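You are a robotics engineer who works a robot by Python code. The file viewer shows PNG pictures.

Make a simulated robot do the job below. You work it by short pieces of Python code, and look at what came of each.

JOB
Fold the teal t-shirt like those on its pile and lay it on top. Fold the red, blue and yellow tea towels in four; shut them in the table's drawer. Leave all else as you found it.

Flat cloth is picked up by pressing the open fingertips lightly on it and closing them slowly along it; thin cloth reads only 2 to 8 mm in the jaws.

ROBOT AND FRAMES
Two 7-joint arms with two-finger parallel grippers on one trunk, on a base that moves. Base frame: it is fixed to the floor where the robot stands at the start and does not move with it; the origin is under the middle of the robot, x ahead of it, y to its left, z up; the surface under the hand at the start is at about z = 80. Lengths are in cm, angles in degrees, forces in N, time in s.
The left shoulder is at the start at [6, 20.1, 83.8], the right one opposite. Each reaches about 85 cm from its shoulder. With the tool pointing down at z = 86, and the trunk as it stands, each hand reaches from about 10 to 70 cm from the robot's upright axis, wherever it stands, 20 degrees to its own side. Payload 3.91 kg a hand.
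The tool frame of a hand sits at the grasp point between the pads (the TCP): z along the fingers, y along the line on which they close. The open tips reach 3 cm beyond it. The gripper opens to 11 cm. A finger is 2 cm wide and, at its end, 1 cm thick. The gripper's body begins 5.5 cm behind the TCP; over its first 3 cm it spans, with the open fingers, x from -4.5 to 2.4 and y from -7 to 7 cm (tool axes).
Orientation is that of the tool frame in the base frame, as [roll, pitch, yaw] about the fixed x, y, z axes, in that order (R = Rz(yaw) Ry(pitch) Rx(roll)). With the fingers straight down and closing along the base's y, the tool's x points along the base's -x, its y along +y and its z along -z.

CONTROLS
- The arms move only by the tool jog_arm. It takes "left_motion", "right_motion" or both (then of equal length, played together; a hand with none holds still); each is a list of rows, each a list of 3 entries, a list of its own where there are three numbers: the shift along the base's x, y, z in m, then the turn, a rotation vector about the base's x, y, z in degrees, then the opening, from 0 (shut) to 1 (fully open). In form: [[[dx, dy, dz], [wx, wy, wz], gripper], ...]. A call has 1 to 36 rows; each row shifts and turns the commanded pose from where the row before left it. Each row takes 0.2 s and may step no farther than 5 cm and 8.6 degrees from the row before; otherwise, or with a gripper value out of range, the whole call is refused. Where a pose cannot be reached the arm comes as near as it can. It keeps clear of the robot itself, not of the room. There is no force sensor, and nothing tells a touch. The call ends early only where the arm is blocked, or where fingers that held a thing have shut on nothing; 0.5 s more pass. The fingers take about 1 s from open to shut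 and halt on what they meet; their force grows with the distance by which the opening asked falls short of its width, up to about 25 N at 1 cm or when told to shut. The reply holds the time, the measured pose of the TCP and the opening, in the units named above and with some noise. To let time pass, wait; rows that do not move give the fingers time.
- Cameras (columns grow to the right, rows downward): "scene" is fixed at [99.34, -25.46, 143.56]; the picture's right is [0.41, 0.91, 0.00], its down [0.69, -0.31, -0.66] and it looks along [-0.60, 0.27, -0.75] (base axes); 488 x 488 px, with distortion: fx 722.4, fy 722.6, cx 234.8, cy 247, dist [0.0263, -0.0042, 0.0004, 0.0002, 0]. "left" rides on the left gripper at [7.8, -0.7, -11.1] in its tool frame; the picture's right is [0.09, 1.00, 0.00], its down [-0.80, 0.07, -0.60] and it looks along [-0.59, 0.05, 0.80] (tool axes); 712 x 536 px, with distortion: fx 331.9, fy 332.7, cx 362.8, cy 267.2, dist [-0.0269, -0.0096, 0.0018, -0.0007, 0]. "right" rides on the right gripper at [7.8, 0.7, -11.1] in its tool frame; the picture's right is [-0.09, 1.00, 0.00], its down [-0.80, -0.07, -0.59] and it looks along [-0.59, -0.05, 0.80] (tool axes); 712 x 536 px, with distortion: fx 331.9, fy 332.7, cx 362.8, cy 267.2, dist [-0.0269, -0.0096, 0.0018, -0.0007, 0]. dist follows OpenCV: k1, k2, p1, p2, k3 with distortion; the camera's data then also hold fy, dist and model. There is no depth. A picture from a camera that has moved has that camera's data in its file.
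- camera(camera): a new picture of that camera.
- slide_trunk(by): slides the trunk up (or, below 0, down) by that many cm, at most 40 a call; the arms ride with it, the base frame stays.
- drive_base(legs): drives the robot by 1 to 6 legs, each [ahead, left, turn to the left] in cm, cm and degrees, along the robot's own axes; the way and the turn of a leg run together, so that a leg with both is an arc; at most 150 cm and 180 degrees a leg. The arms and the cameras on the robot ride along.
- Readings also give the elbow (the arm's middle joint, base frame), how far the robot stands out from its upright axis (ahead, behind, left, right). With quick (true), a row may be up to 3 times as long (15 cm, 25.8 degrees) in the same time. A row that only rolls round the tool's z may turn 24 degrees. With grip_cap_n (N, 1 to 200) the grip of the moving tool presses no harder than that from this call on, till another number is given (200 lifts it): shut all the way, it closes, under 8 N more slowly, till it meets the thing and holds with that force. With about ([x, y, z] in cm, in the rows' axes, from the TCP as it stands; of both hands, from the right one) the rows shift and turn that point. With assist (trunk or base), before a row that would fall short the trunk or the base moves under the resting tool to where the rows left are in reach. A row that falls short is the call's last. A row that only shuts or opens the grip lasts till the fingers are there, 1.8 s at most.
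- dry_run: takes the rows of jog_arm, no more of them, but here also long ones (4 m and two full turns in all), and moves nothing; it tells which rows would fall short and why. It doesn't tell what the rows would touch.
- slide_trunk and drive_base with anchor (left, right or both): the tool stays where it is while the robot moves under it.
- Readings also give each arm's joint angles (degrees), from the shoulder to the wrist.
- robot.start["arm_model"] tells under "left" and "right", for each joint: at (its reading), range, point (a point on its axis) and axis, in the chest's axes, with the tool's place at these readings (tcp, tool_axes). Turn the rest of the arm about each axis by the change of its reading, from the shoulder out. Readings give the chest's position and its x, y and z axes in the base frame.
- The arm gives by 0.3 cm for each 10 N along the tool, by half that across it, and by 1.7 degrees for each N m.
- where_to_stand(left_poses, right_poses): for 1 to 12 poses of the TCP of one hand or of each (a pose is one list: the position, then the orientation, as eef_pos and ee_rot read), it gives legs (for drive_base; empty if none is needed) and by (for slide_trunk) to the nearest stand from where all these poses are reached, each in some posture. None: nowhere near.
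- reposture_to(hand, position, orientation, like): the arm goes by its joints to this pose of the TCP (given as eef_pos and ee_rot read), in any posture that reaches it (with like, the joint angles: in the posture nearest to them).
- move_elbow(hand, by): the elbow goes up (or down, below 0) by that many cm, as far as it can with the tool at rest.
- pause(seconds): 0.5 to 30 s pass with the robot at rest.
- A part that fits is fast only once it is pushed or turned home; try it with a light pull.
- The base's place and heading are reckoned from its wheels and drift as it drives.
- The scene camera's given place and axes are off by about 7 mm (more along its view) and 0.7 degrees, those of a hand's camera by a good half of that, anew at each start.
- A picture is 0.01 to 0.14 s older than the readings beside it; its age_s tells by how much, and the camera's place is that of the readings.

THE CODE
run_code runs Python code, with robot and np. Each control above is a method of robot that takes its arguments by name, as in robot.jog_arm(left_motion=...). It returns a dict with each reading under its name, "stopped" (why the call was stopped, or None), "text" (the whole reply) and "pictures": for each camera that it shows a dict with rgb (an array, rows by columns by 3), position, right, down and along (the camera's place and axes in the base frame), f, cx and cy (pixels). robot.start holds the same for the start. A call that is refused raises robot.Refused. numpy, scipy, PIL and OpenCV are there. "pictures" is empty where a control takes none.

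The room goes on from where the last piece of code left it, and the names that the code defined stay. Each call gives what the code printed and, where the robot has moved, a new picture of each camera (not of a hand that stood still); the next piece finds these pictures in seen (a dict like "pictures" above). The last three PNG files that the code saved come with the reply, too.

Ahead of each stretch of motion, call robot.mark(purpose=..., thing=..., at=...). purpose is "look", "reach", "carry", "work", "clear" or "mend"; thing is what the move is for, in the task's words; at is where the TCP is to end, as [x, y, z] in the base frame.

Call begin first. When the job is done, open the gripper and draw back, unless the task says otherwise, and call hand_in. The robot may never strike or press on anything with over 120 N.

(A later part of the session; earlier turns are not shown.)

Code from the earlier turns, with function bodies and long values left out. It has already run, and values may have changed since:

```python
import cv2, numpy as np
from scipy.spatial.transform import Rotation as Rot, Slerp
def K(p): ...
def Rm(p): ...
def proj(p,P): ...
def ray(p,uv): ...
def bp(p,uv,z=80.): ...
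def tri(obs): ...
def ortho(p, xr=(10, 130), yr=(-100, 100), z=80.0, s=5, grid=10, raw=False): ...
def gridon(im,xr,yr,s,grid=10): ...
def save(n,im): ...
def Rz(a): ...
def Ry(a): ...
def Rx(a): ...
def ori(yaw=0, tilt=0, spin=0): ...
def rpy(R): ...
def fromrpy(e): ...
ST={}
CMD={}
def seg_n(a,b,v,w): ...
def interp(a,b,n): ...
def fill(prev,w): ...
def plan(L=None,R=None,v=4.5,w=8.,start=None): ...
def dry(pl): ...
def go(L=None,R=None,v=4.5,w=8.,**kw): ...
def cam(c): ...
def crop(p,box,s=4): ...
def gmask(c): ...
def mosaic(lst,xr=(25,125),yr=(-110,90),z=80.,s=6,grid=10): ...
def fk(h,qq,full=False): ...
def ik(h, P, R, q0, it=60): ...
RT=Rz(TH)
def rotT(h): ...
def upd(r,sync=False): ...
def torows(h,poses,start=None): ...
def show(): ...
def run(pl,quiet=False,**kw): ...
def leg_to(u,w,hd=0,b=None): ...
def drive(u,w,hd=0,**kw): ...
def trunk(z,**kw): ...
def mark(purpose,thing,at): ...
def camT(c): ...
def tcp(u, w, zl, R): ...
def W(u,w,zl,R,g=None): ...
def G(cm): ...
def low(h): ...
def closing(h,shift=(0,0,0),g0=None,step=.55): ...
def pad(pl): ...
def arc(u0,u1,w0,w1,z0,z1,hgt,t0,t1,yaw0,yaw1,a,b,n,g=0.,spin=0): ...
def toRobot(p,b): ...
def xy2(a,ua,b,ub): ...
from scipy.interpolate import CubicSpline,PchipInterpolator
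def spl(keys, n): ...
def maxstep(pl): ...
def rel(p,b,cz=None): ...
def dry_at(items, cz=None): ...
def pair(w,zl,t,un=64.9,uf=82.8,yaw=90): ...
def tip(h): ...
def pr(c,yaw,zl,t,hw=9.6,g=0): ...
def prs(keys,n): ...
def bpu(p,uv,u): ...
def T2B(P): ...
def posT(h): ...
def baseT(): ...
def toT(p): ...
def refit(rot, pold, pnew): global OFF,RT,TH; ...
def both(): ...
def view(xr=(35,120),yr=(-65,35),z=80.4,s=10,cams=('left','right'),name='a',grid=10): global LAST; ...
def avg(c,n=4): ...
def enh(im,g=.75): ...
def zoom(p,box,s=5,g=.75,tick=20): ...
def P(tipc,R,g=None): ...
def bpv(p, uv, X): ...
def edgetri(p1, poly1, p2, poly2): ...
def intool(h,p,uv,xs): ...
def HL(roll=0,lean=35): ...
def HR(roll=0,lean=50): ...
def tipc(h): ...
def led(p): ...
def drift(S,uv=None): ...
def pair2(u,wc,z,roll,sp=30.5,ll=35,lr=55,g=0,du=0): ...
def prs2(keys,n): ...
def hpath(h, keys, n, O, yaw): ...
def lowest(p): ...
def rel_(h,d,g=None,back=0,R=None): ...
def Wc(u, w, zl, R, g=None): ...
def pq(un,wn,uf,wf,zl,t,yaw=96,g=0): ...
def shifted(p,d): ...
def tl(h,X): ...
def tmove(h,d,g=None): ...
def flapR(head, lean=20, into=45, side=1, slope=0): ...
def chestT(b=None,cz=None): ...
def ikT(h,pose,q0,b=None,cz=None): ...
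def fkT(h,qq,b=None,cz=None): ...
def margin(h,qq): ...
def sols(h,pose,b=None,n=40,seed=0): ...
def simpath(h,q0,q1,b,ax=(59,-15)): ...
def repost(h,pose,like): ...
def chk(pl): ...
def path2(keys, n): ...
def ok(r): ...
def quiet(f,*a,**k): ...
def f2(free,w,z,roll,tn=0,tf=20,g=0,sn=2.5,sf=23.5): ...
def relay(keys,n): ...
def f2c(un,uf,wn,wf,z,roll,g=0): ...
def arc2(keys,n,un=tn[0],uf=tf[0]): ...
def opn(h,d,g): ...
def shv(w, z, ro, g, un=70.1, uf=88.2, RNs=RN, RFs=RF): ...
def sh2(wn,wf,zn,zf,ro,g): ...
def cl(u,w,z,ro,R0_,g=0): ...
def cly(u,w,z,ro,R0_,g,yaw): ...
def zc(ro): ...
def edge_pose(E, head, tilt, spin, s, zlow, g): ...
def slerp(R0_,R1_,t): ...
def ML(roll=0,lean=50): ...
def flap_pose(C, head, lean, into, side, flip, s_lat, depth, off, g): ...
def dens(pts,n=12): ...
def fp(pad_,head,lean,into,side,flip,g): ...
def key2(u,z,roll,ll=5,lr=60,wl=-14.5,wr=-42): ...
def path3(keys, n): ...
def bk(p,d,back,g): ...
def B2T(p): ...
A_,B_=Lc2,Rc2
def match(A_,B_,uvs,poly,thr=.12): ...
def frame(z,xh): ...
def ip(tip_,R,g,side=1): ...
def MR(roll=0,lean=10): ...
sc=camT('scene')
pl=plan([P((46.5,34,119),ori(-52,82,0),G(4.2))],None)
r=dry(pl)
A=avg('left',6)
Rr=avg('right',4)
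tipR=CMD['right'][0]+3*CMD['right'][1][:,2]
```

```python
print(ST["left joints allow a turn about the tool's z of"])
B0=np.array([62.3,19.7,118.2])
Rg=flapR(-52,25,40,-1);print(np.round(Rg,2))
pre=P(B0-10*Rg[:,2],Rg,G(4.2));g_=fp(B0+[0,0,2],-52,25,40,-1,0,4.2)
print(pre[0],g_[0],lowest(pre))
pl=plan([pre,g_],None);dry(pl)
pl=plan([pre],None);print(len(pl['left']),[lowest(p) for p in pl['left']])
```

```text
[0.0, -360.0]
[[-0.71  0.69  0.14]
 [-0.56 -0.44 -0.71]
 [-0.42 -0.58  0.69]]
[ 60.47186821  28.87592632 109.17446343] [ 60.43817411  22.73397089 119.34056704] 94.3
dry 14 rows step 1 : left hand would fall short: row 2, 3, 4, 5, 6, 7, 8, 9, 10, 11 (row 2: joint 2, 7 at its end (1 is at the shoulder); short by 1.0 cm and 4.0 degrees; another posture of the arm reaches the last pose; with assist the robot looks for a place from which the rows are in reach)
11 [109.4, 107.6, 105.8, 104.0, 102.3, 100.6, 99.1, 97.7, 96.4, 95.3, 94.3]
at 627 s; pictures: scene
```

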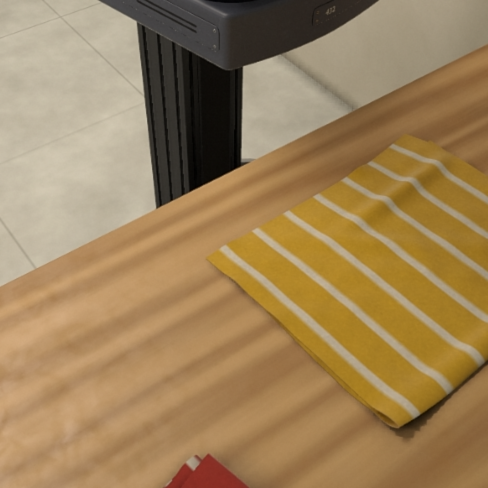

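```python
p0,R0,_=CMD['left']
for a,b in[(-30,.15),(-45,.25),(-60,.3)]:
    Rm=slerp(R0,Rg,b);Rm=slerp(R0@Rz(a),Rg,b)
    mid=(p0+(pre[0]-p0)*.45,Rm,G(4.2))
    pl=plan([mid,pre,g_],None);print(a,b);dry(pl)
# model
am=ST['arm_model']
def fk(h,q):
    m=am[h];R=np.eye(3);t=np.zeros(3);pts=[]
    for i in range(7):
        a=np.array(m['axis'][i]);p=np.array(m['point'][i]);Ri=Rot.from_rotvec(np.radians(q[i]-m['at'][i])*a).as_matrix()
        pts.append(R@p+t)
        t=R@(p-Ri@p)+t;R=R@Ri
    return R@np.array(m['tcp'])+t,R@np.array(m['tool_axes']).T,np.array(pts)
def fkT(h,q):
    p,R,pts=fk(h,q);C=np.array(ST['chest axes']).T;c=np.array(ST['chest position'])
    return B2T(C@p+c),RT.T@C@R,np.array([B2T(C@x+c) for x in pts])
for h in('left','right'):
    p,R,pts=fkT(h,ST[h+'_joint angles']);print(np.round(p,1),np.round(posT(h),1),np.round(R-rotT(h),2).max(),np.round(pts,1).tolist(),np.round(B2T(ST[h+'_elbow']),1))
```

```text
-30 0.15
dry 15 rows step 1 : left hand would fall short: row 8, 9, 10, 11, 12 (row 8: joint 2, 7 at its end (1 is at the shoulder); short by 1.5 cm and 8.0 degrees; another posture of the arm reaches the last pose; with assist the robot looks for a place from which the rows are in reach)
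-45 0.25
dry 16 rows step 1 : left hand would fall short: row 9, 10, 11, 12, 13 (row 9: joint 2, 7 at its end (1 is at the shoulder); short by 0.6 cm and 2.0 degrees; another posture of the arm reaches the last pose; with assist the robot looks for a place from which the rows are in reach)
-60 0.3
dry 17 rows step 1 : left hand would fall short: row 11, 12, 13, 14 (row 11: joint 2, 7 at its end (1 is at the shoulder); short by 1.8 cm and 7.0 degrees; another posture of the arm reaches the last pose; with assist the robot looks for a place from which the rows are in reach)
[ 44.5  36.3 119.6] [ 44.6  36.4 119.5] -0.0 [[15.3, 36.0, 97.4], [14.4, 41.4, 112.6], [15.7, 51.2, 110.0], [18.6, 73.9, 104.2], [22.9, 67.0, 110.0], [31.9, 52.3, 122.3], [36.2, 46.8, 121.4]] [ 18.6  73.8 104.2]
[ 58.3  15.6 151.8] [ 58.5  15.6 151.7] 0.0 [[20.2, 7.1, 97.5], [21.1, 1.7, 112.6], [23.8, 3.3, 122.3], [29.9, 6.9, 144.8], [34.9, 13.2, 150.8], [45.4, 26.5, 163.5], [49.8, 22.7, 159.5]] [ 29.9   6.7 144.8]
at 627 s; pictures: scene
```

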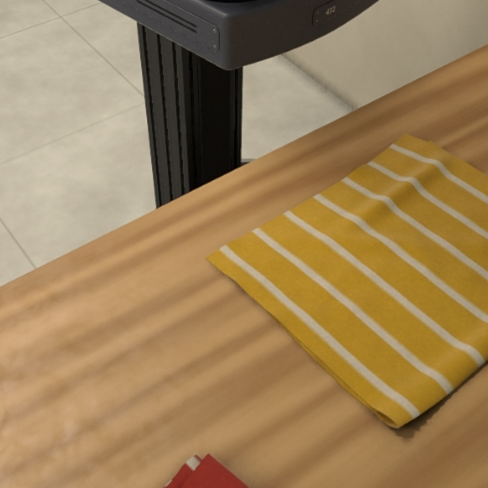

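```python
from scipy.optimize import least_squares
def ik(h,pose,q0,reg=.02,elb=None):
    rg=np.array(am[h]['range']);q0=np.clip(np.array(q0,float),rg[:,0]+.01,rg[:,1]-.01)
    def f(q):
        p,R,pts=fkT(h,q)
        e=[*(p-pose[0]),*(np.degrees(Rot.from_matrix(R@pose[1].T).as_rotvec())*.5),*(reg*.1*(q-q0))]
        if elb is not None: e.append(.05*(pts[3][2]-elb))
        return e
    s=least_squares(f,q0,bounds=(rg[:,0],rg[:,1]));p,R,pts=fkT(h,s.x)
    return np.round(s.x),round(float(np.linalg.norm(f(s.x)[:6])),2),np.round(pts[3]),np.round(pts[5])
q=np.array(ST['left_joint angles']);qf=q.copy();qf[4]-=180;qf[5]*=-1;qf[6]+=180
for nm,q0 in(('same',q),('flip',qf)):
    for e in(104,115,125):
        print(nm,e,ik('left',pre,q0,elb=e),ik('left',g_,q0,elb=e))
hi=P((58,26,149),ori(-60,55,180),0)
for e in(125,135):
    for q0 in(q,qf): print('hi',ik('left',P((58,30,149),HL(0,50),0),q0,elb=e))
```

```text
same 104 (array([ 39.,  92.,  57.,  88.,  50.,  67., -92.]), 0.0, array([ 37.,  65., 104.]), array([58., 43., 95.])) (array([  35.,  118.,  107.,  109.,  123.,  -18., -172.]), 8.42, array([37., 56., 92.]), array([ 52.,  39., 112.]))
same 115 (array([  25.,   78.,   34.,   88.,   74.,   86., -103.]), 0.0, array([ 41.,  62., 114.]), array([58., 43., 95.])) (array([  35.,  118.,  107.,  109.,  123.,  -18., -172.]), 8.42, array([37., 56., 92.]), array([ 52.,  39., 112.]))
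same 125 (array([   3.,   71.,    3.,   88.,   97.,  110., -105.]), 0.01, array([ 45.,  52., 122.]), array([58., 43., 95.])) (array([  35.,  118.,  107.,  109.,  123.,  -18., -172.]), 8.42, array([37., 56., 92.]), array([ 52.,  39., 112.]))
flip 104 (array([ 40.,  94.,  59.,  88.,  48.,  66., -91.]), 0.0, array([ 37.,  65., 103.]), array([58., 43., 95.])) (array([ 34.,  96.,  75.,  95.,  49.,  46., -90.]), 0.0, array([ 39.,  62., 103.]), array([ 58.,  37., 105.]))
flip 115 (array([  26.,   79.,   35.,   88.,   72.,   85., -102.]), 0.0, array([ 41.,  62., 114.]), array([58., 43., 95.])) (array([  26.,   78.,   55.,   95.,   74.,   64., -102.]), 0.0, array([ 41.,  62., 114.]), array([ 58.,  37., 105.]))
flip 125 (array([   5.,   71.,    4.,   88.,   95.,  109., -105.]), 0.01, array([ 45.,  53., 122.]), array([58., 43., 95.])) (array([  12.,   65.,   32.,   95.,   91.,   84., -105.]), 0.0, array([ 42.,  57., 124.]), array([ 58.,  37., 105.]))
hi (array([ -15.,   41.,   60.,   12.,  164., -115.,  -49.]), 2.8, array([ 35.,  48., 138.]), array([ 56.,  48., 162.]))
hi (array([-17.,  40.,  46.,  12.,  -4., 115., 129.]), 2.78, array([ 35.,  48., 139.]), array([ 56.,  48., 162.]))
hi (array([ -15.,   41.,   60.,   12.,  164., -115.,  -49.]), 2.8, array([ 35.,  48., 138.]), array([ 56.,  48., 162.]))
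hi (array([-17.,  40.,  44.,  12.,  -2., 115., 129.]), 2.78, array([ 35.,  48., 139.]), array([ 56.,  48., 162.]))
at 627 s; pictures: none, as the robot has not moved
```

```python
qt=ik('left',pre,qf,elb=107)[0];print(qt)
for t in np.linspace(0,1,9):
    p,R,pts=fkT('left',q+(qt-q)*t);print(np.round(p+3*R[:,2],1),np.round(R[:,2],2),lowest((p,R,.4)),np.round(pts[3]))
def repo(h,pose,like=None):
    kw={} if like is None else {'like':[float(x) for x in like]}
    r=robot.reposture_to(hand=h,position=[float(x) for x in T2B(pose[0])],orientation=[float(x) for x in Rot.from_matrix(RT@pose[1]).as_euler('xyz',degrees=True)],**kw)
    g=CMD[h][2];upd(r,True);CMD[h][2]=g;show();print(r['stopped']);return r
```

```text
[ 37.  89.  53.  88.  55.  71. -95.]
[ 46.3  34.  119.2] [ 0.61 -0.78 -0.14] 111.3 [ 19.  74. 104.]
[ 51.3  33.8 122.3] [ 0.62 -0.78  0.05] 111.3 [ 21.  73. 104.]
[ 56.1  33.8 123.9] [ 0.63 -0.75  0.22] 110.7 [ 24.  73. 104.]
[ 60.2  33.6 124. ] [ 0.62 -0.7   0.35] 109.5 [ 26.  72. 104.]
[ 63.2  33.  123. ] [ 0.59 -0.66  0.46] 107.7 [ 29.  71. 105.]
[ 64.9  31.8 121. ] [ 0.53 -0.64  0.55] 105.2 [ 31.  70. 105.]
[ 65.   30.2 118.4] [ 0.44 -0.65  0.62] 102.0 [ 34.  68. 105.]
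[ 63.6  28.4 115.1] [ 0.31 -0.67  0.67] 98.3 [ 36.  67. 106.]
[ 60.9  27.  111.3] [ 0.14 -0.71  0.69] 94.4 [ 38.  65. 106.]
at 627 s; pictures: none, as the robot has not moved
```

```python
mark('reach','blue tea towel',pre[0])
repo('left',pre,qt)
B_=avg('left',6);save('a',zoom(B_,(180,0,520,320),3,g=.6))
print(proj(B_,B0))
```

```text
Traceback (most recent call last):
  File "code224", line 2, in <module>
    repo('left',pre,qt)
    ~~~~^^^^^^^^^^^^^^^
  File "code223", line 6, in repo
    r=robot.reposture_to(hand=h,position=[float(x) for x in T2B(pose[0])],orientation=[float(x) for x in Rot.from_matrix(RT@pose[1]).as_euler('xyz',degrees=True)],**kw)
Refused: it found no way there; nothing moved
at 627 s; pictures: scene
```

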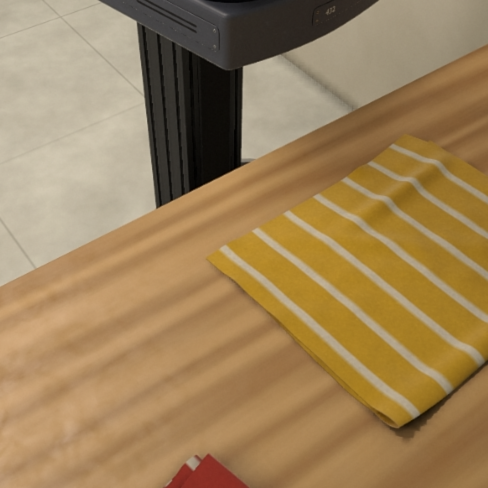

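```python
def jpath(h,qs,n,g,p_end=None):
    qs=np.array(qs,float);f=PchipInterpolator(np.arange(len(qs)),qs);out=[]
    p0_=fkT(h,qs[0])[0];d0=CMD[h][0]-p0_
    for i,t in enumerate(np.linspace(0,len(qs)-1,n+1)[1:]):
        p,R,_=fkT(h,f(t));out.append([p+d0*(1-(i+1)/n),R,g])
    return out
pl={'left':jpath('left',[q,qt],14,G(4.2))};print(maxstep(pl));dry(pl)
pl2={'left':pl['left']+plan([g_],None,start={'left':pl['left'][-1]})['left']};dry(pl2)
```

```text
{'left': (np.float64(3.3), np.float64(10.3))}
dry 14 rows step 1 : left hand would fall short: row 8, 9, 10, 11, 12, 13, 14 (row 8: joint 2, 7 at its end (1 is at the shoulder); short by 1.0 cm and 3.0 degrees; another posture of the arm reaches the last pose; with assist the robot looks for a place from which the rows are in reach)
dry 17 rows step 1 : left hand would fall short: row 8, 9, 10, 11, 12, 13, 14, 15, 16, 17 (row 8: joint 2, 7 at its end (1 is at the shoulder); short by 1.0 cm and 3.0 degrees; another posture of the arm reaches the last pose; with assist the robot looks for a place from which the rows are in reach)
at 627 s; pictures: scene
```

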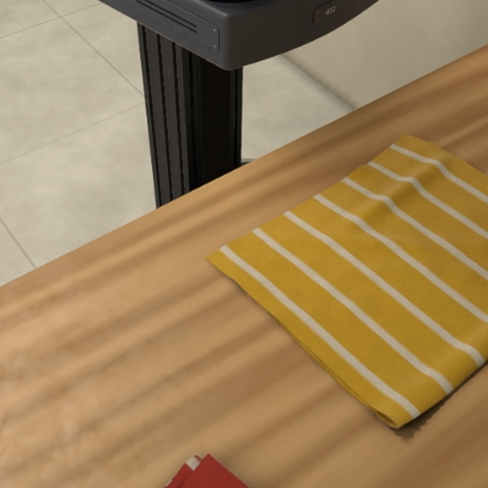

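```python
def dirv(hd,el): return np.array([np.cos(np.radians(hd))*np.cos(np.radians(el)),np.sin(np.radians(hd))*np.cos(np.radians(el)),np.sin(np.radians(el))])
Rmid=slerp(R0,Rg,.5);print(np.round(Rmid,2))
for hd,el,tp in[(-30,15,(57,36,116)),(-20,15,(60,38,116)),(-35,25,(59,35,117)),(-15,20,(62,38,117))]:
    mid=P(tp,frame(dirv(hd,el),Rmid[:,0]),G(4.2))
    m2=P((64,31,114),frame(dirv(hd-15,45),Rg[:,0]),G(4.2))
    for ws in([mid,pre,g_],[mid,m2,pre,g_]):
        pl=plan(ws,None);print(hd,el,len(ws));dry(pl)
```

```text
[[-0.38  0.87  0.31]
 [-0.37  0.17 -0.91]
 [-0.85 -0.46  0.26]]
-30 15 3
dry 18 rows step 1 : every row is in reach
-30 15 4
dry 20 rows step 1 : every row is in reach
-20 15 3
dry 20 rows step 1 : every row is in reach
-20 15 4
dry 23 rows step 1 : every row is in reach
-35 25 3
dry 18 rows step 1 : every row is in reach
-35 25 4
dry 20 rows step 1 : every row is in reach
-15 20 3
dry 21 rows step 1 : every row is in reach
-15 20 4
dry 24 rows step 1 : every row is in reach
at 627 s; pictures: scene
```

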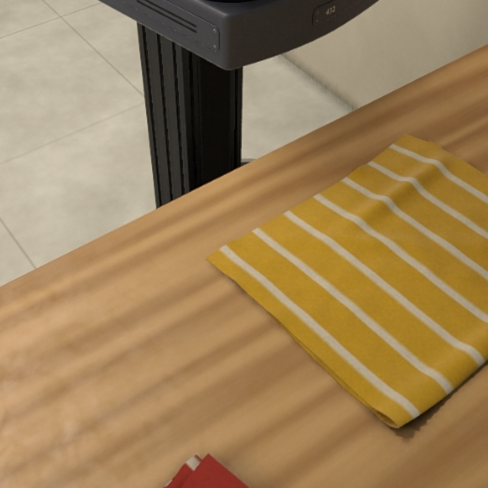

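```python
mid=P((59,35,117),frame(dirv(-35,25),Rmid[:,0]),G(4.2))
mark('reach','blue tea towel',pre[0])
go([mid,pre],None)
B_=avg('left',6);save('a',zoom(B_,(180,0,520,320),3,g=.6))
print(proj(B_,B0),B2T(ST['left_elbow']))
```

```text
left [ 60.48  28.82 109.1 ] z [ 0.14 -0.71  0.69] y [ 0.69 -0.43 -0.58] open 4.09 q [43.4, 100.0, 66.4, 88.6, 37.9, 60.6, -84.9]
right [ 58.53  15.5  151.7 ] z [ 0.63 -0.53 -0.57] y [ 0.65  0.76 -0.  ] open 0.24 q [-56.5, 30.6, -9.9, 37.6, 107.7, -111.3, -120.5]
t 630.5 baseT [12.12 20.18  9.7 ] chest z 112.59 stopped None
left err [ 0.01 -0.06 -0.07] 0.2
Traceback (most recent call last):
  File "code227", line 5, in <module>
    print(proj(B_,B0),B2T(ST['left_elbow']))
          ~~~~^^^^^^^
  File "code2", line 9, in proj
    Q=(P.reshape(-1,3)-p['position'])@Rm(p).T
                                      ~~^^^
TypeError: 'numpy.ndarray' object is not callable
at 631 s; pictures: scene, left, a.png
```

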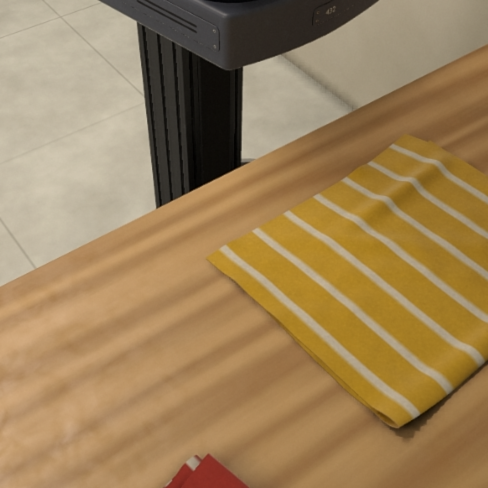

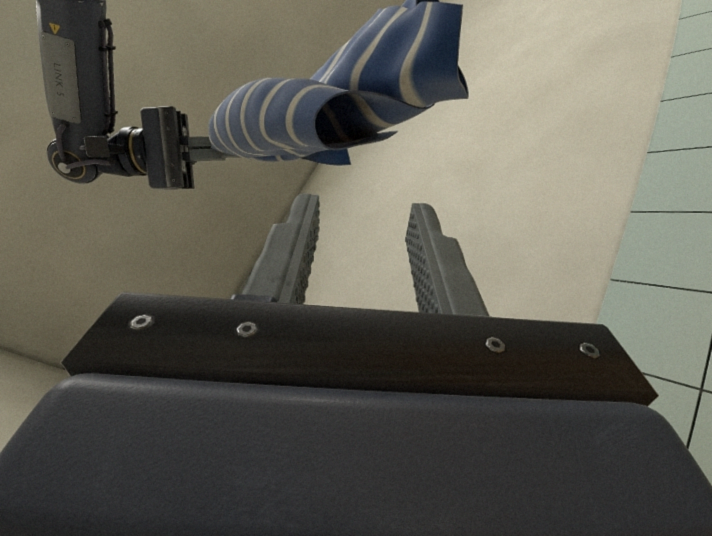

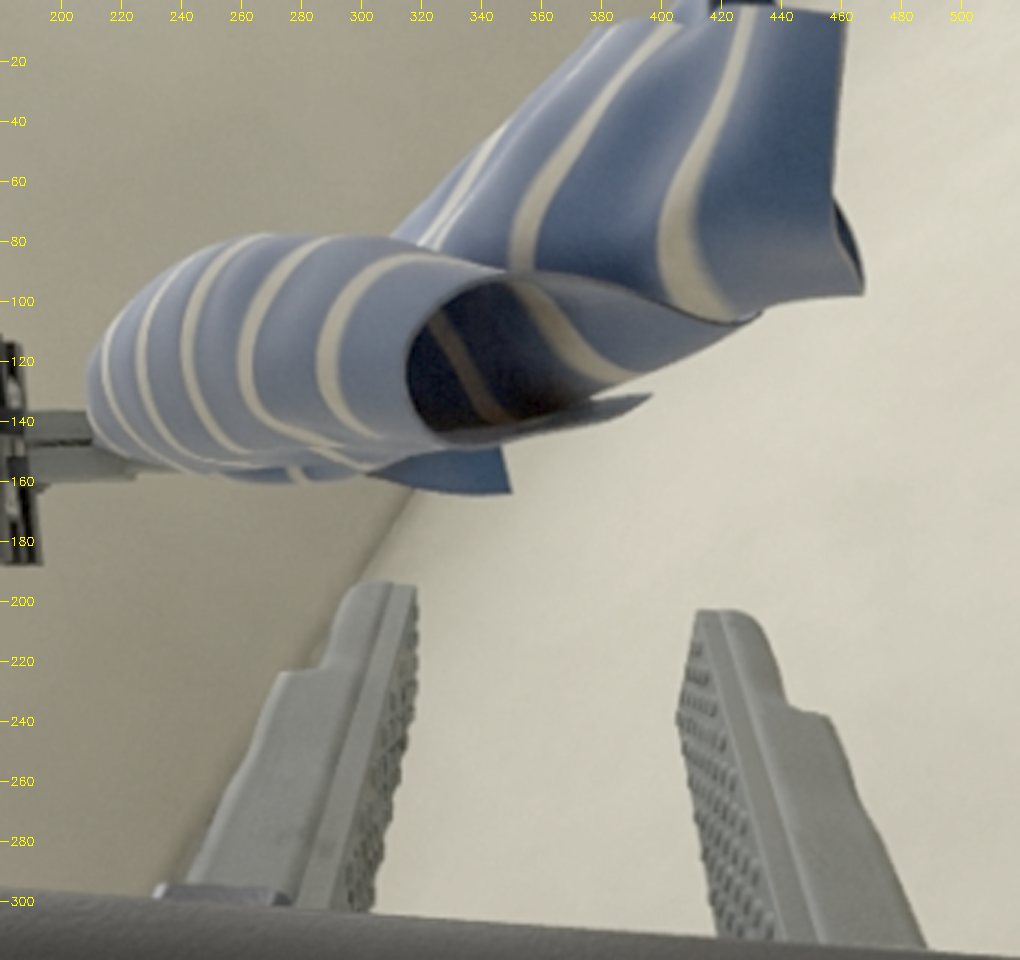

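```python
def Rm(p): return np.array([p['right'],p['down'],p['along']])
print('B',tri([(A,(395.3,142.5)),(B_,(396.5,131))]))
print('C',tri([(A,(353,28.5)),(B_,(462,4))]),tri([(A,(353,28.5)),(B_,(467,98))]))
print('A',tri([(A,(383,221)),(B_,(350,164))]))
poly=[(396,131),(370,140),(350,145),(335,147),(322,142),(315,125),(321,104),(335,94),(352,90),(385,94),(410,105),(425,108),(433,104),(467,98)]
match(A,B_,[(388,137),(380,130),(372,122),(369,118),(367,113),(372,108),(377,109),(380,70),(377,52)],poly)
# long edge: stripe ends
for a_,b_ in[((381,179),(372,143)),((381,179),(380,133))]:
    pass
save('a',zoom(B_,(280,70,440,180),6,g=.5));save('b',zoom(A,(335,90,410,230),7,g=.5))
```

```text
B (array([ 64.02,  16.58, 118.24]), array([0.98, 0.98]))
C (array([ 57.69,  16.83, 108.6 ]), array([0.23, 0.23])) (array([ 59.52,  17.62, 108.9 ]), array([1.75, 1.75]))
A (array([ 66.95,  14.31, 129.3 ]), array([0.22, 0.22]))
(388, 137) [60.8, 20.02, 117.45] [353.0, 144.0] 0.0
(380, 130) [57.96, 21.88, 116.56] [317.0, 129.0] 0.02
(372, 122) [57.32, 21.42, 115.96] [318.0, 113.0] 0.01
(369, 118) [63.04, 14.21, 116.32] [420.0, 107.0] 0.0
(367, 113) [57.09, 20.89, 115.29] [327.0, 100.0] 0.01
(372, 108) [62.1, 15.65, 115.18] [416.0, 106.0] 0.0
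(377, 109) [57.04, 22.17, 114.83] [318.0, 113.0] 0.02
(380, 70) [62.42, 15.95, 111.54] [461.0, 99.0] 0.0
(377, 52) [56.4, 22.54, 110.81] [352.0, 90.0] 0.21
at 631 s; pictures: a.png, b.png
```

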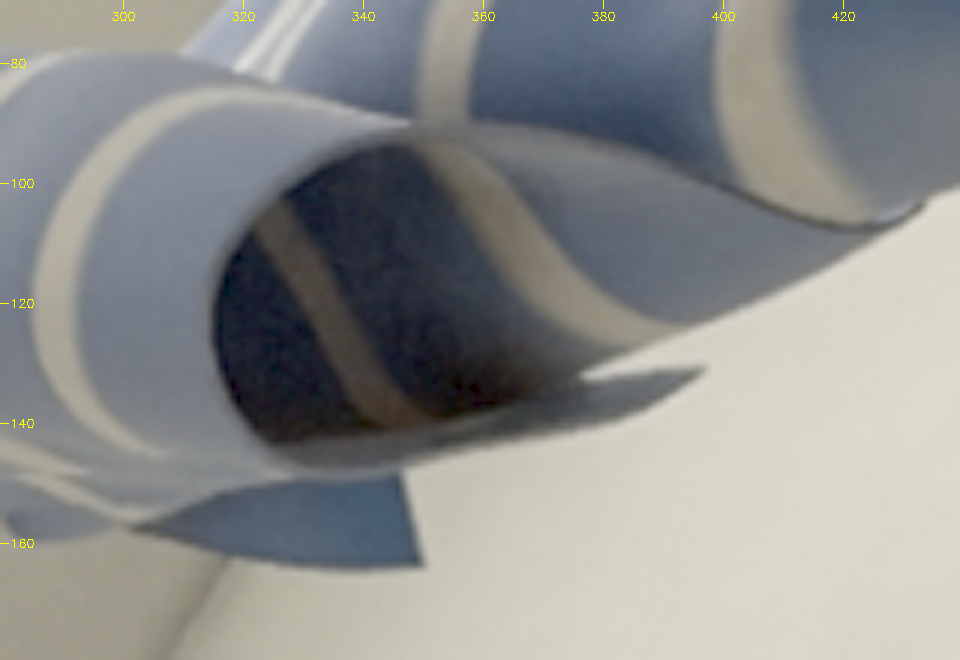

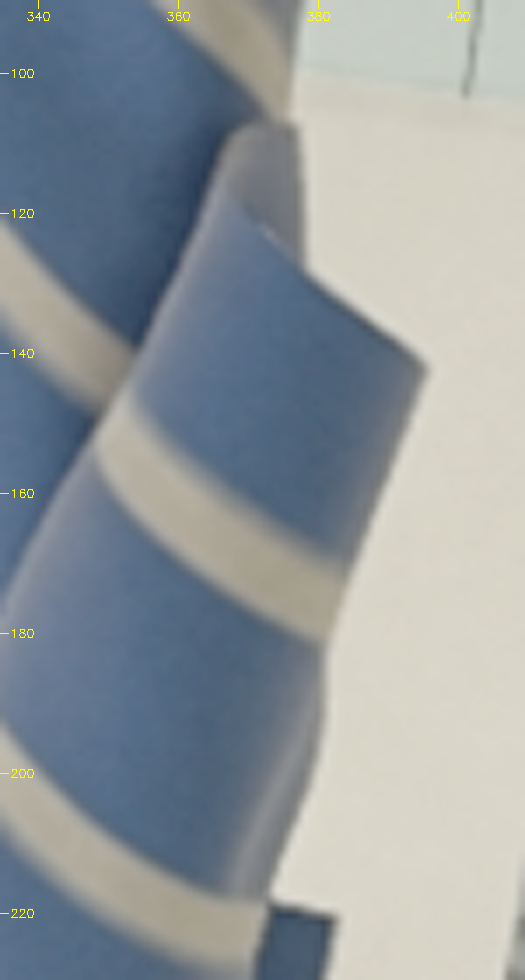

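```python
d_=ray(B_,[(396.5,131)])[0]
for t_ in np.arange(24,34,1.):
    X_=B_['position']+t_*d_;print(t_,np.round(X_,1),np.round(proj(A,X_),0))
for uv in [(386,138),(370,142),(350,146),(335,147),(322,142),(315,125),(321,104),(335,94),(352,90),(385,94),(410,105),(425,108),(433,104),(467,98),(458,65),(462,4)]:
    d_=ray(B_,[uv])[0];print(uv,[ (np.round(B_['position']+(z_-B_['position'][2])/d_[2]*d_,1).tolist(),np.round(proj(A,B_['position']+(z_-B_['position'][2])/d_[2]*d_)).astype(int).tolist()) for z_ in((116,118,120) if uv[0]<400 else (109,112,115))])
```

```text
24.0 [ 62.   18.1 115.4] [386. 113.]
25.0 [ 62.3  17.5 116.1] [384. 120.]
26.0 [ 62.7  16.9 116.8] [382. 126.]
27.0 [ 63.1  16.3 117.5] [380. 132.]
28.0 [ 63.5  15.7 118.2] [379. 138.]
29.0 [ 63.9  15.1 118.9] [377. 143.]
30.0 [ 64.3  14.5 119.6] [375. 148.]
31.0 [ 64.6  13.9 120.3] [374. 153.]
32.0 [ 65.   13.3 121. ] [372. 158.]
33.0 [ 65.4  12.7 121.7] [371. 163.]
(386, 138) [([61.9, 18.7, 116.0], [389, 120]), ([62.9, 17.1, 118.0], [383, 138]), ([64.0, 15.5, 120.0], [379, 153])]
(370, 142) [([61.1, 19.9, 116.0], [391, 121]), ([62.0, 18.4, 118.0], [386, 140]), ([63.0, 17.0, 120.0], [381, 156])]
(350, 146) [([60.1, 21.3, 116.0], [393, 123]), ([60.9, 20.0, 118.0], [388, 143]), ([61.7, 18.7, 120.0], [383, 160])]
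(335, 147) [([59.3, 22.1, 116.0], [394, 124]), ([60.1, 20.9, 118.0], [388, 144]), ([60.8, 19.7, 120.0], [383, 162])]
(322, 142) [([58.5, 22.5, 116.0], [390, 125]), ([59.1, 21.4, 118.0], [384, 146]), ([59.8, 20.2, 120.0], [379, 164])]
(315, 125) [([57.6, 22.1, 116.0], [380, 124]), ([58.1, 20.9, 118.0], [373, 145]), ([58.7, 19.7, 120.0], [367, 163])]
(321, 104) [([57.2, 20.9, 116.0], [367, 122]), ([57.7, 19.5, 118.0], [360, 142]), ([58.2, 18.2, 120.0], [354, 161])]
(335, 94) [([57.5, 19.7, 116.0], [361, 120]), ([58.0, 18.2, 118.0], [354, 140]), ([58.5, 16.7, 120.0], [348, 157])]
(352, 90) [([58.1, 18.5, 116.0], [359, 119]), ([58.7, 16.9, 118.0], [352, 138]), ([59.4, 15.3, 120.0], [346, 154])]
(385, 94) [([60.1, 16.5, 116.0], [362, 117]), ([60.9, 14.7, 118.0], [355, 134]), ([61.7, 12.9, 120.0], [350, 150])]
(410, 105) [([58.3, 22.2, 109.0], [398, 31]), ([59.9, 19.2, 112.0], [383, 74]), ([61.5, 16.2, 115.0], [372, 106])]
(425, 108) [([59.0, 21.6, 109.0], [398, 33]), ([60.9, 18.4, 112.0], [384, 74]), ([62.7, 15.2, 115.0], [374, 106])]
(433, 104) [([59.3, 21.1, 109.0], [396, 33]), ([61.2, 17.7, 112.0], [382, 74]), ([63.0, 14.4, 115.0], [371, 105])]
(467, 98) [([60.8, 18.8, 109.0], [391, 37]), ([63.1, 14.9, 112.0], [378, 75]), ([65.4, 10.9, 115.0], [368, 104])]
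(458, 65) [([59.3, 18.3, 109.0], [375, 35]), ([61.2, 14.1, 112.0], [360, 73]), ([63.1, 10.0, 115.0], [348, 102])]
(462, 4) [([57.8, 15.9, 109.0], [345, 33]), ([59.2, 11.1, 112.0], [327, 70]), ([60.6, 6.3, 115.0], [314, 98])]
at 631 s; pictures: none, as the robot has not moved
```

```python
ims=[]
for i in range(4):
    robot.pause(seconds=.5);p_=avg('left',2);ims.append(zoom(p_,(280,0,480,180),2,g=.55))
save('a',np.vstack([np.hstack(ims[:2]),np.hstack(ims[2:])]))
B2_=p_
```

```text
at 633 s; pictures: scene, a.png
```

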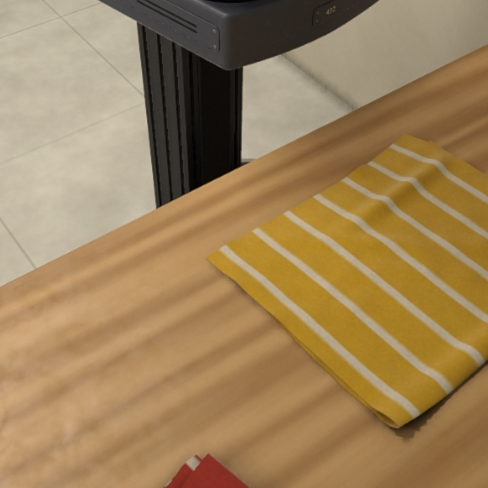

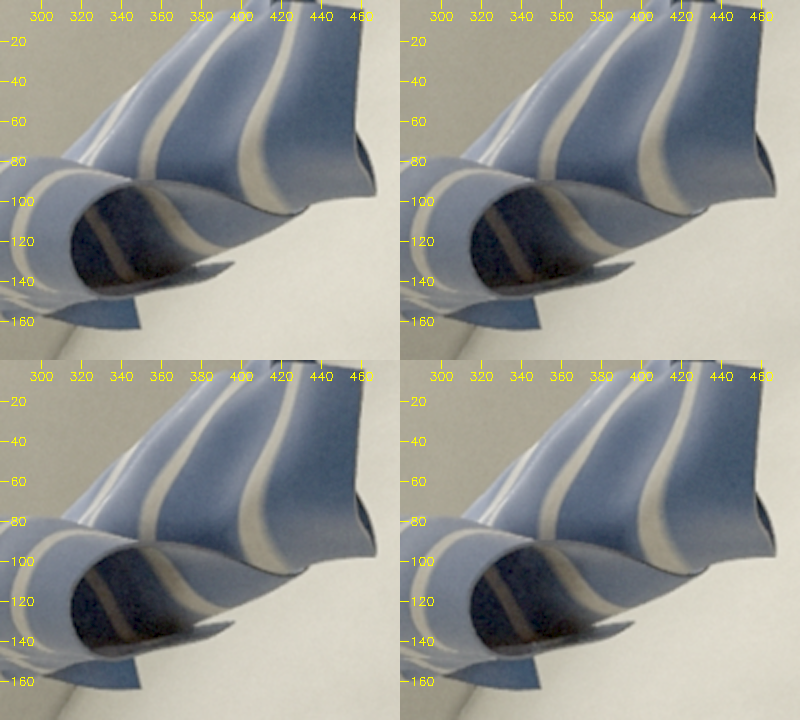

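```python
RC=flapR(-88,-3,44,-1);print(np.round(RC,2))
preC=P((57.8,24.2,109.6),RC,G(4.2));gC=fp((57.8,16.6,111.3),-88,-3,44,-1,0,4.2)
pl=plan([preC,gC],None);dry(pl)
print(ik('left',preC,ST['left_joint angles']),lowest(preC))
mark('reach','blue tea towel',gC[0])
go([preC],None,v=3)
C_=avg('left',6);save('a',zoom(C_,(280,40,600,320),3,g=.6));print(B2T(ST['left_elbow']))
```

```text
[[-1.   -0.01  0.06]
 [-0.03 -0.72 -0.69]
 [ 0.05 -0.69  0.72]]
dry 8 rows step 1 : every row is in reach
(array([ 39.,  98.,  57.,  89.,  45.,  69., -50.]), 0.0, array([ 37.,  64., 101.]), array([56., 40., 93.])) 96.4
left [ 57.66  26.23 107.44] z [ 0.06 -0.69  0.72] y [-0.01 -0.72 -0.69] open 4.09 q [38.5, 97.3, 56.8, 89.2, 45.2, 69.3, -50.2]
right [ 58.53  15.5  151.69] z [ 0.63 -0.53 -0.57] y [ 0.65  0.76 -0.  ] open 0.24 q [-56.5, 30.6, -9.9, 37.6, 107.7, -111.3, -120.5]
t 635.3 baseT [12.12 20.18  9.7 ] chest z 112.59 stopped None
left err [ 0.04 -0.04 -0.  ] 0.1
[ 37.20619956  63.58687481 101.4       ]
at 635 s; pictures: scene, left, a.png
```

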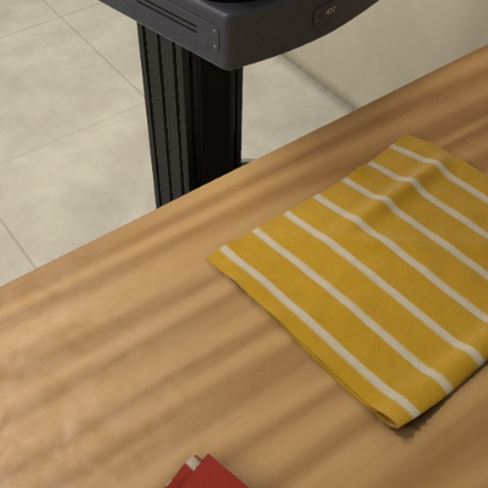

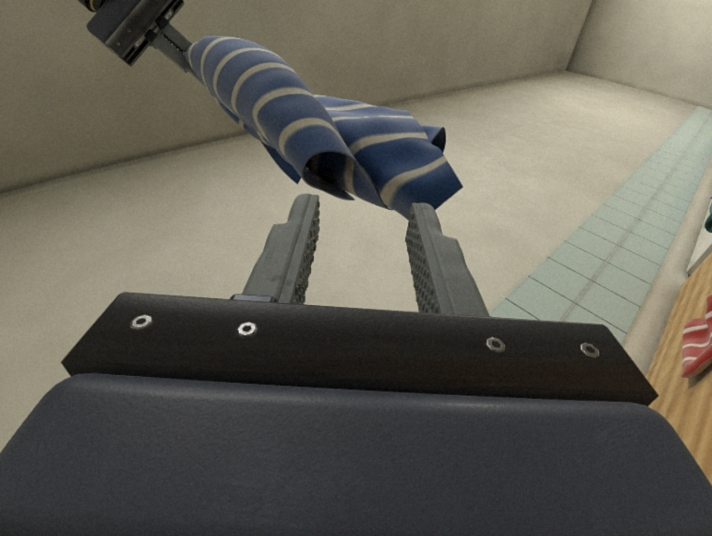

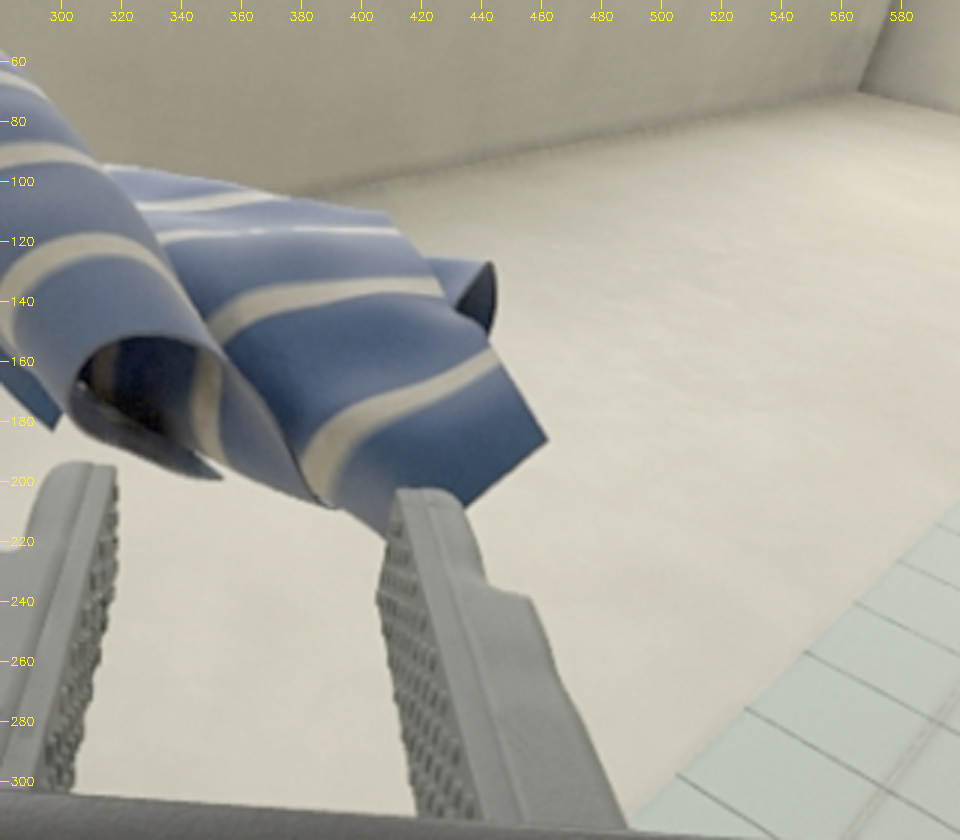

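```python
print('C',tri([(A,(353,28.5)),(C_,(462,186))]),tri([(B_,(462,4)),(C_,(462,186))]),tri([(A,(353,28.5)),(B_,(462,4)),(C_,(462,186))]))
print('B',tri([(B_,(396.5,131)),(C_,(354,199))]))
print('stripe1 at long edge',tri([(A,(335,62)),(C_,(445,158))]),tri([(B_,(427,2)),(C_,(445,158))]))
print('stripe2 at long edge',tri([(A,(318,103)),(C_,(426,135))]))
match(B_,C_,[(461,20),(459,40),(458,60)],[(462,186),(435,208),(415,225)])
match(A,C_,[(360,35),(368,42),(376,50)],[(462,186),(435,208),(415,225)])
match(B_,C_,[(415,30),(405,55),(402,75),(408,92)],[(445,158),(425,168),(400,177),(388,188),(384,198)])
```

```text
C (array([ 57.34,  17.4 , 108.73]), array([0.16, 0.16])) (array([ 58.02,  15.37, 109.49]), array([0.15, 0.15])) (array([ 57.54,  16.96, 108.67]), array([0.26, 0.28, 0.24]))
B (array([ 65.39,  12.85, 121.66]), array([0.11, 0.11]))
stripe1 at long edge (array([ 57.  ,  15.47, 111.38]), array([0.13, 0.13])) (array([ 57.43,  13.93, 112.1 ]), array([0.1, 0.1]))
stripe2 at long edge (array([ 57.14,  12.55, 115.16]), array([0.11, 0.11]))
(461, 20) [58.76, 14.8, 110.13] [458.0, 190.0] 0.01
(459, 40) [59.55, 15.11, 110.56] [446.0, 199.0] 0.03
(458, 60) [60.61, 14.84, 111.3] [437.0, 206.0] 0.04
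(360, 35) [58.14, 17.72, 109.19] [446.0, 199.0] 0.02
(368, 42) [58.9, 17.97, 109.62] [435.0, 208.0] 0.02
(376, 50) [59.76, 18.09, 110.12] [425.0, 216.0] 0.03
(415, 30) [57.91, 15.34, 112.46] [428.0, 166.0] 0.0
(405, 55) [58.59, 16.06, 113.32] [410.0, 173.0] 0.02
(402, 75) [59.69, 15.78, 114.59] [397.0, 180.0] 0.02
(408, 92) [61.73, 14.03, 116.69] [388.0, 188.0] 0.01
at 635 s; pictures: none, as the robot has not moved
```

```python
def unit(v): v=np.array(v,float);return v/np.linalg.norm(v)
def zy(z,y):
    z=unit(z);y=np.array(y,float);y=unit(y-(y@z)*z);return np.c_[np.cross(y,z),y,z]
Cc=np.array([57.4,17.1,108.7]);eL=unit([-.07,-.57,.82]);eS=unit([.87,.36,.32])
RC2=zy([.35,-.575,.74],[.41,-.62,-.67]);tgt=Cc+3*eL+1.9*eS;print(tgt)
i1=P(tgt-4.8*RC2[:,2],RC2,G(4.2));g2=P(tgt,RC2,G(4.2))
dry(plan([i1,g2],None));print(ik('left',i1,ST['left_joint angles']),lowest(i1))
go([i1],None,v=2.5)
D_=avg('left',6);save('a',zoom(D_,(240,60,520,320),3,g=.6));print(proj(D_,Cc))
```

```text
[ 58.85248186  16.079706   111.76870121]
dry 6 rows step 1 : every row is in reach
(array([ 45., 118.,  63., 100.,  49.,  47., -92.]), 0.0, array([33., 59., 90.]), array([49., 32., 91.])) 94.3
left [ 56.23  20.57 105.97] z [ 0.35 -0.58  0.74] y [ 0.41 -0.62 -0.68] open 4.09 q [41.2, 111.5, 58.3, 100.3, 58.7, 53.1, -98.1]
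right [ 58.53  15.45 151.69] z [ 0.63 -0.53 -0.57] y [ 0.65  0.76 -0.  ] open 0.24 q [-56.5, 30.6, -9.9, 37.6, 107.7, -111.2, -120.5]
t 636.6 baseT [12.12 20.18  9.7 ] chest z 112.61 stopped None
left err [ 0.11  0.   -0.03] 0.2
[380.84035345 198.28276355]
at 637 s; pictures: scene, left, a.png
```

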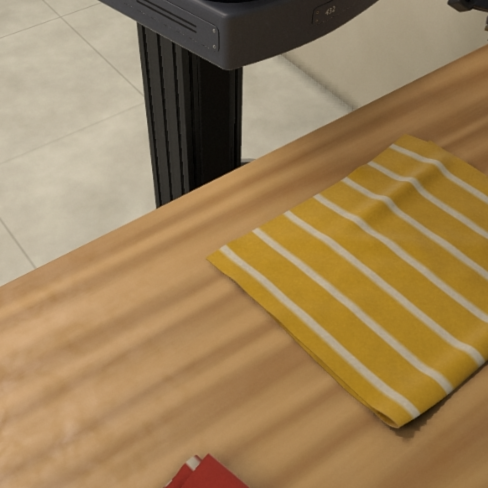

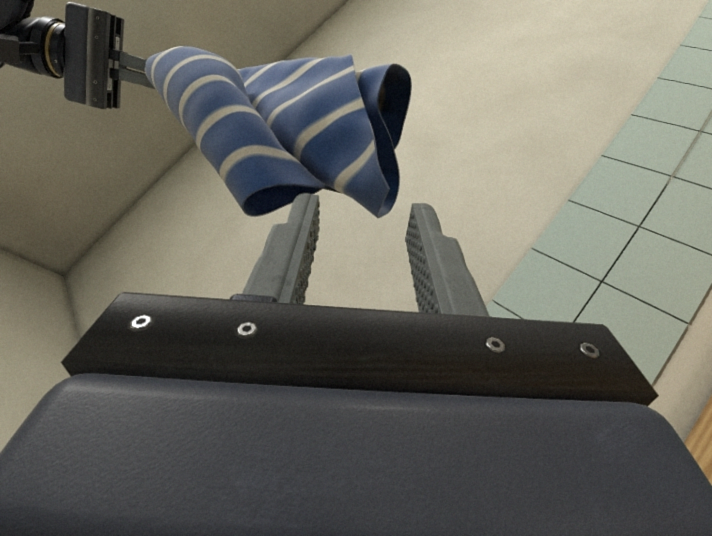

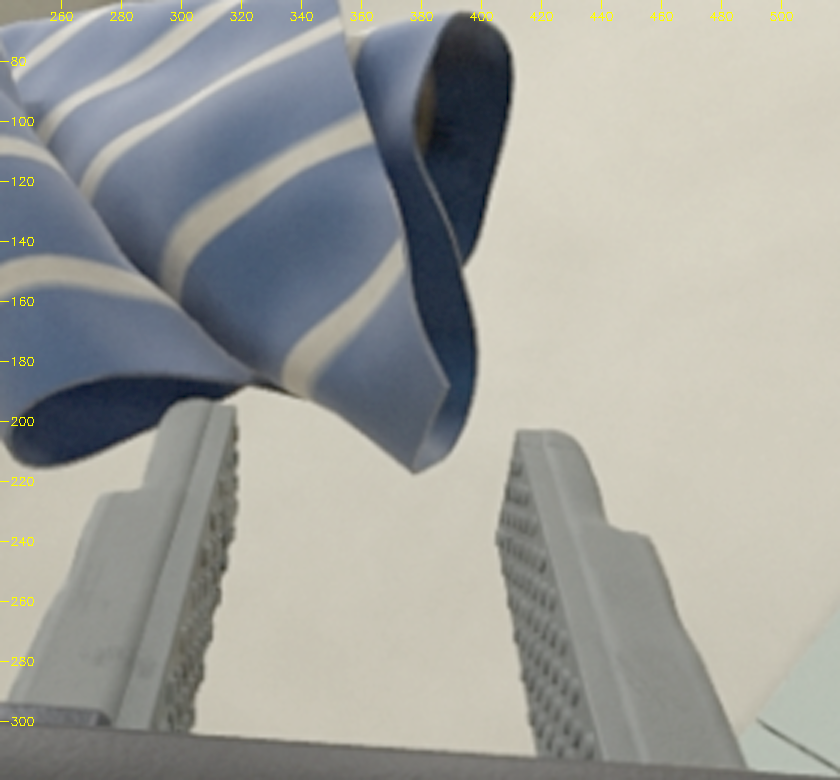

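```python
D_=avg('left',8)
save('a',zoom(D_,(90,20,430,240),4,g=.5))
save('b',zoom(C_,(140,10,480,230),4,g=.5))
Rv=avg('right',8);save('c',zoom(Rv,(280,60,440,300),5,g=.45))
```

```text
at 637 s; pictures: a.png, b.png, c.png
```

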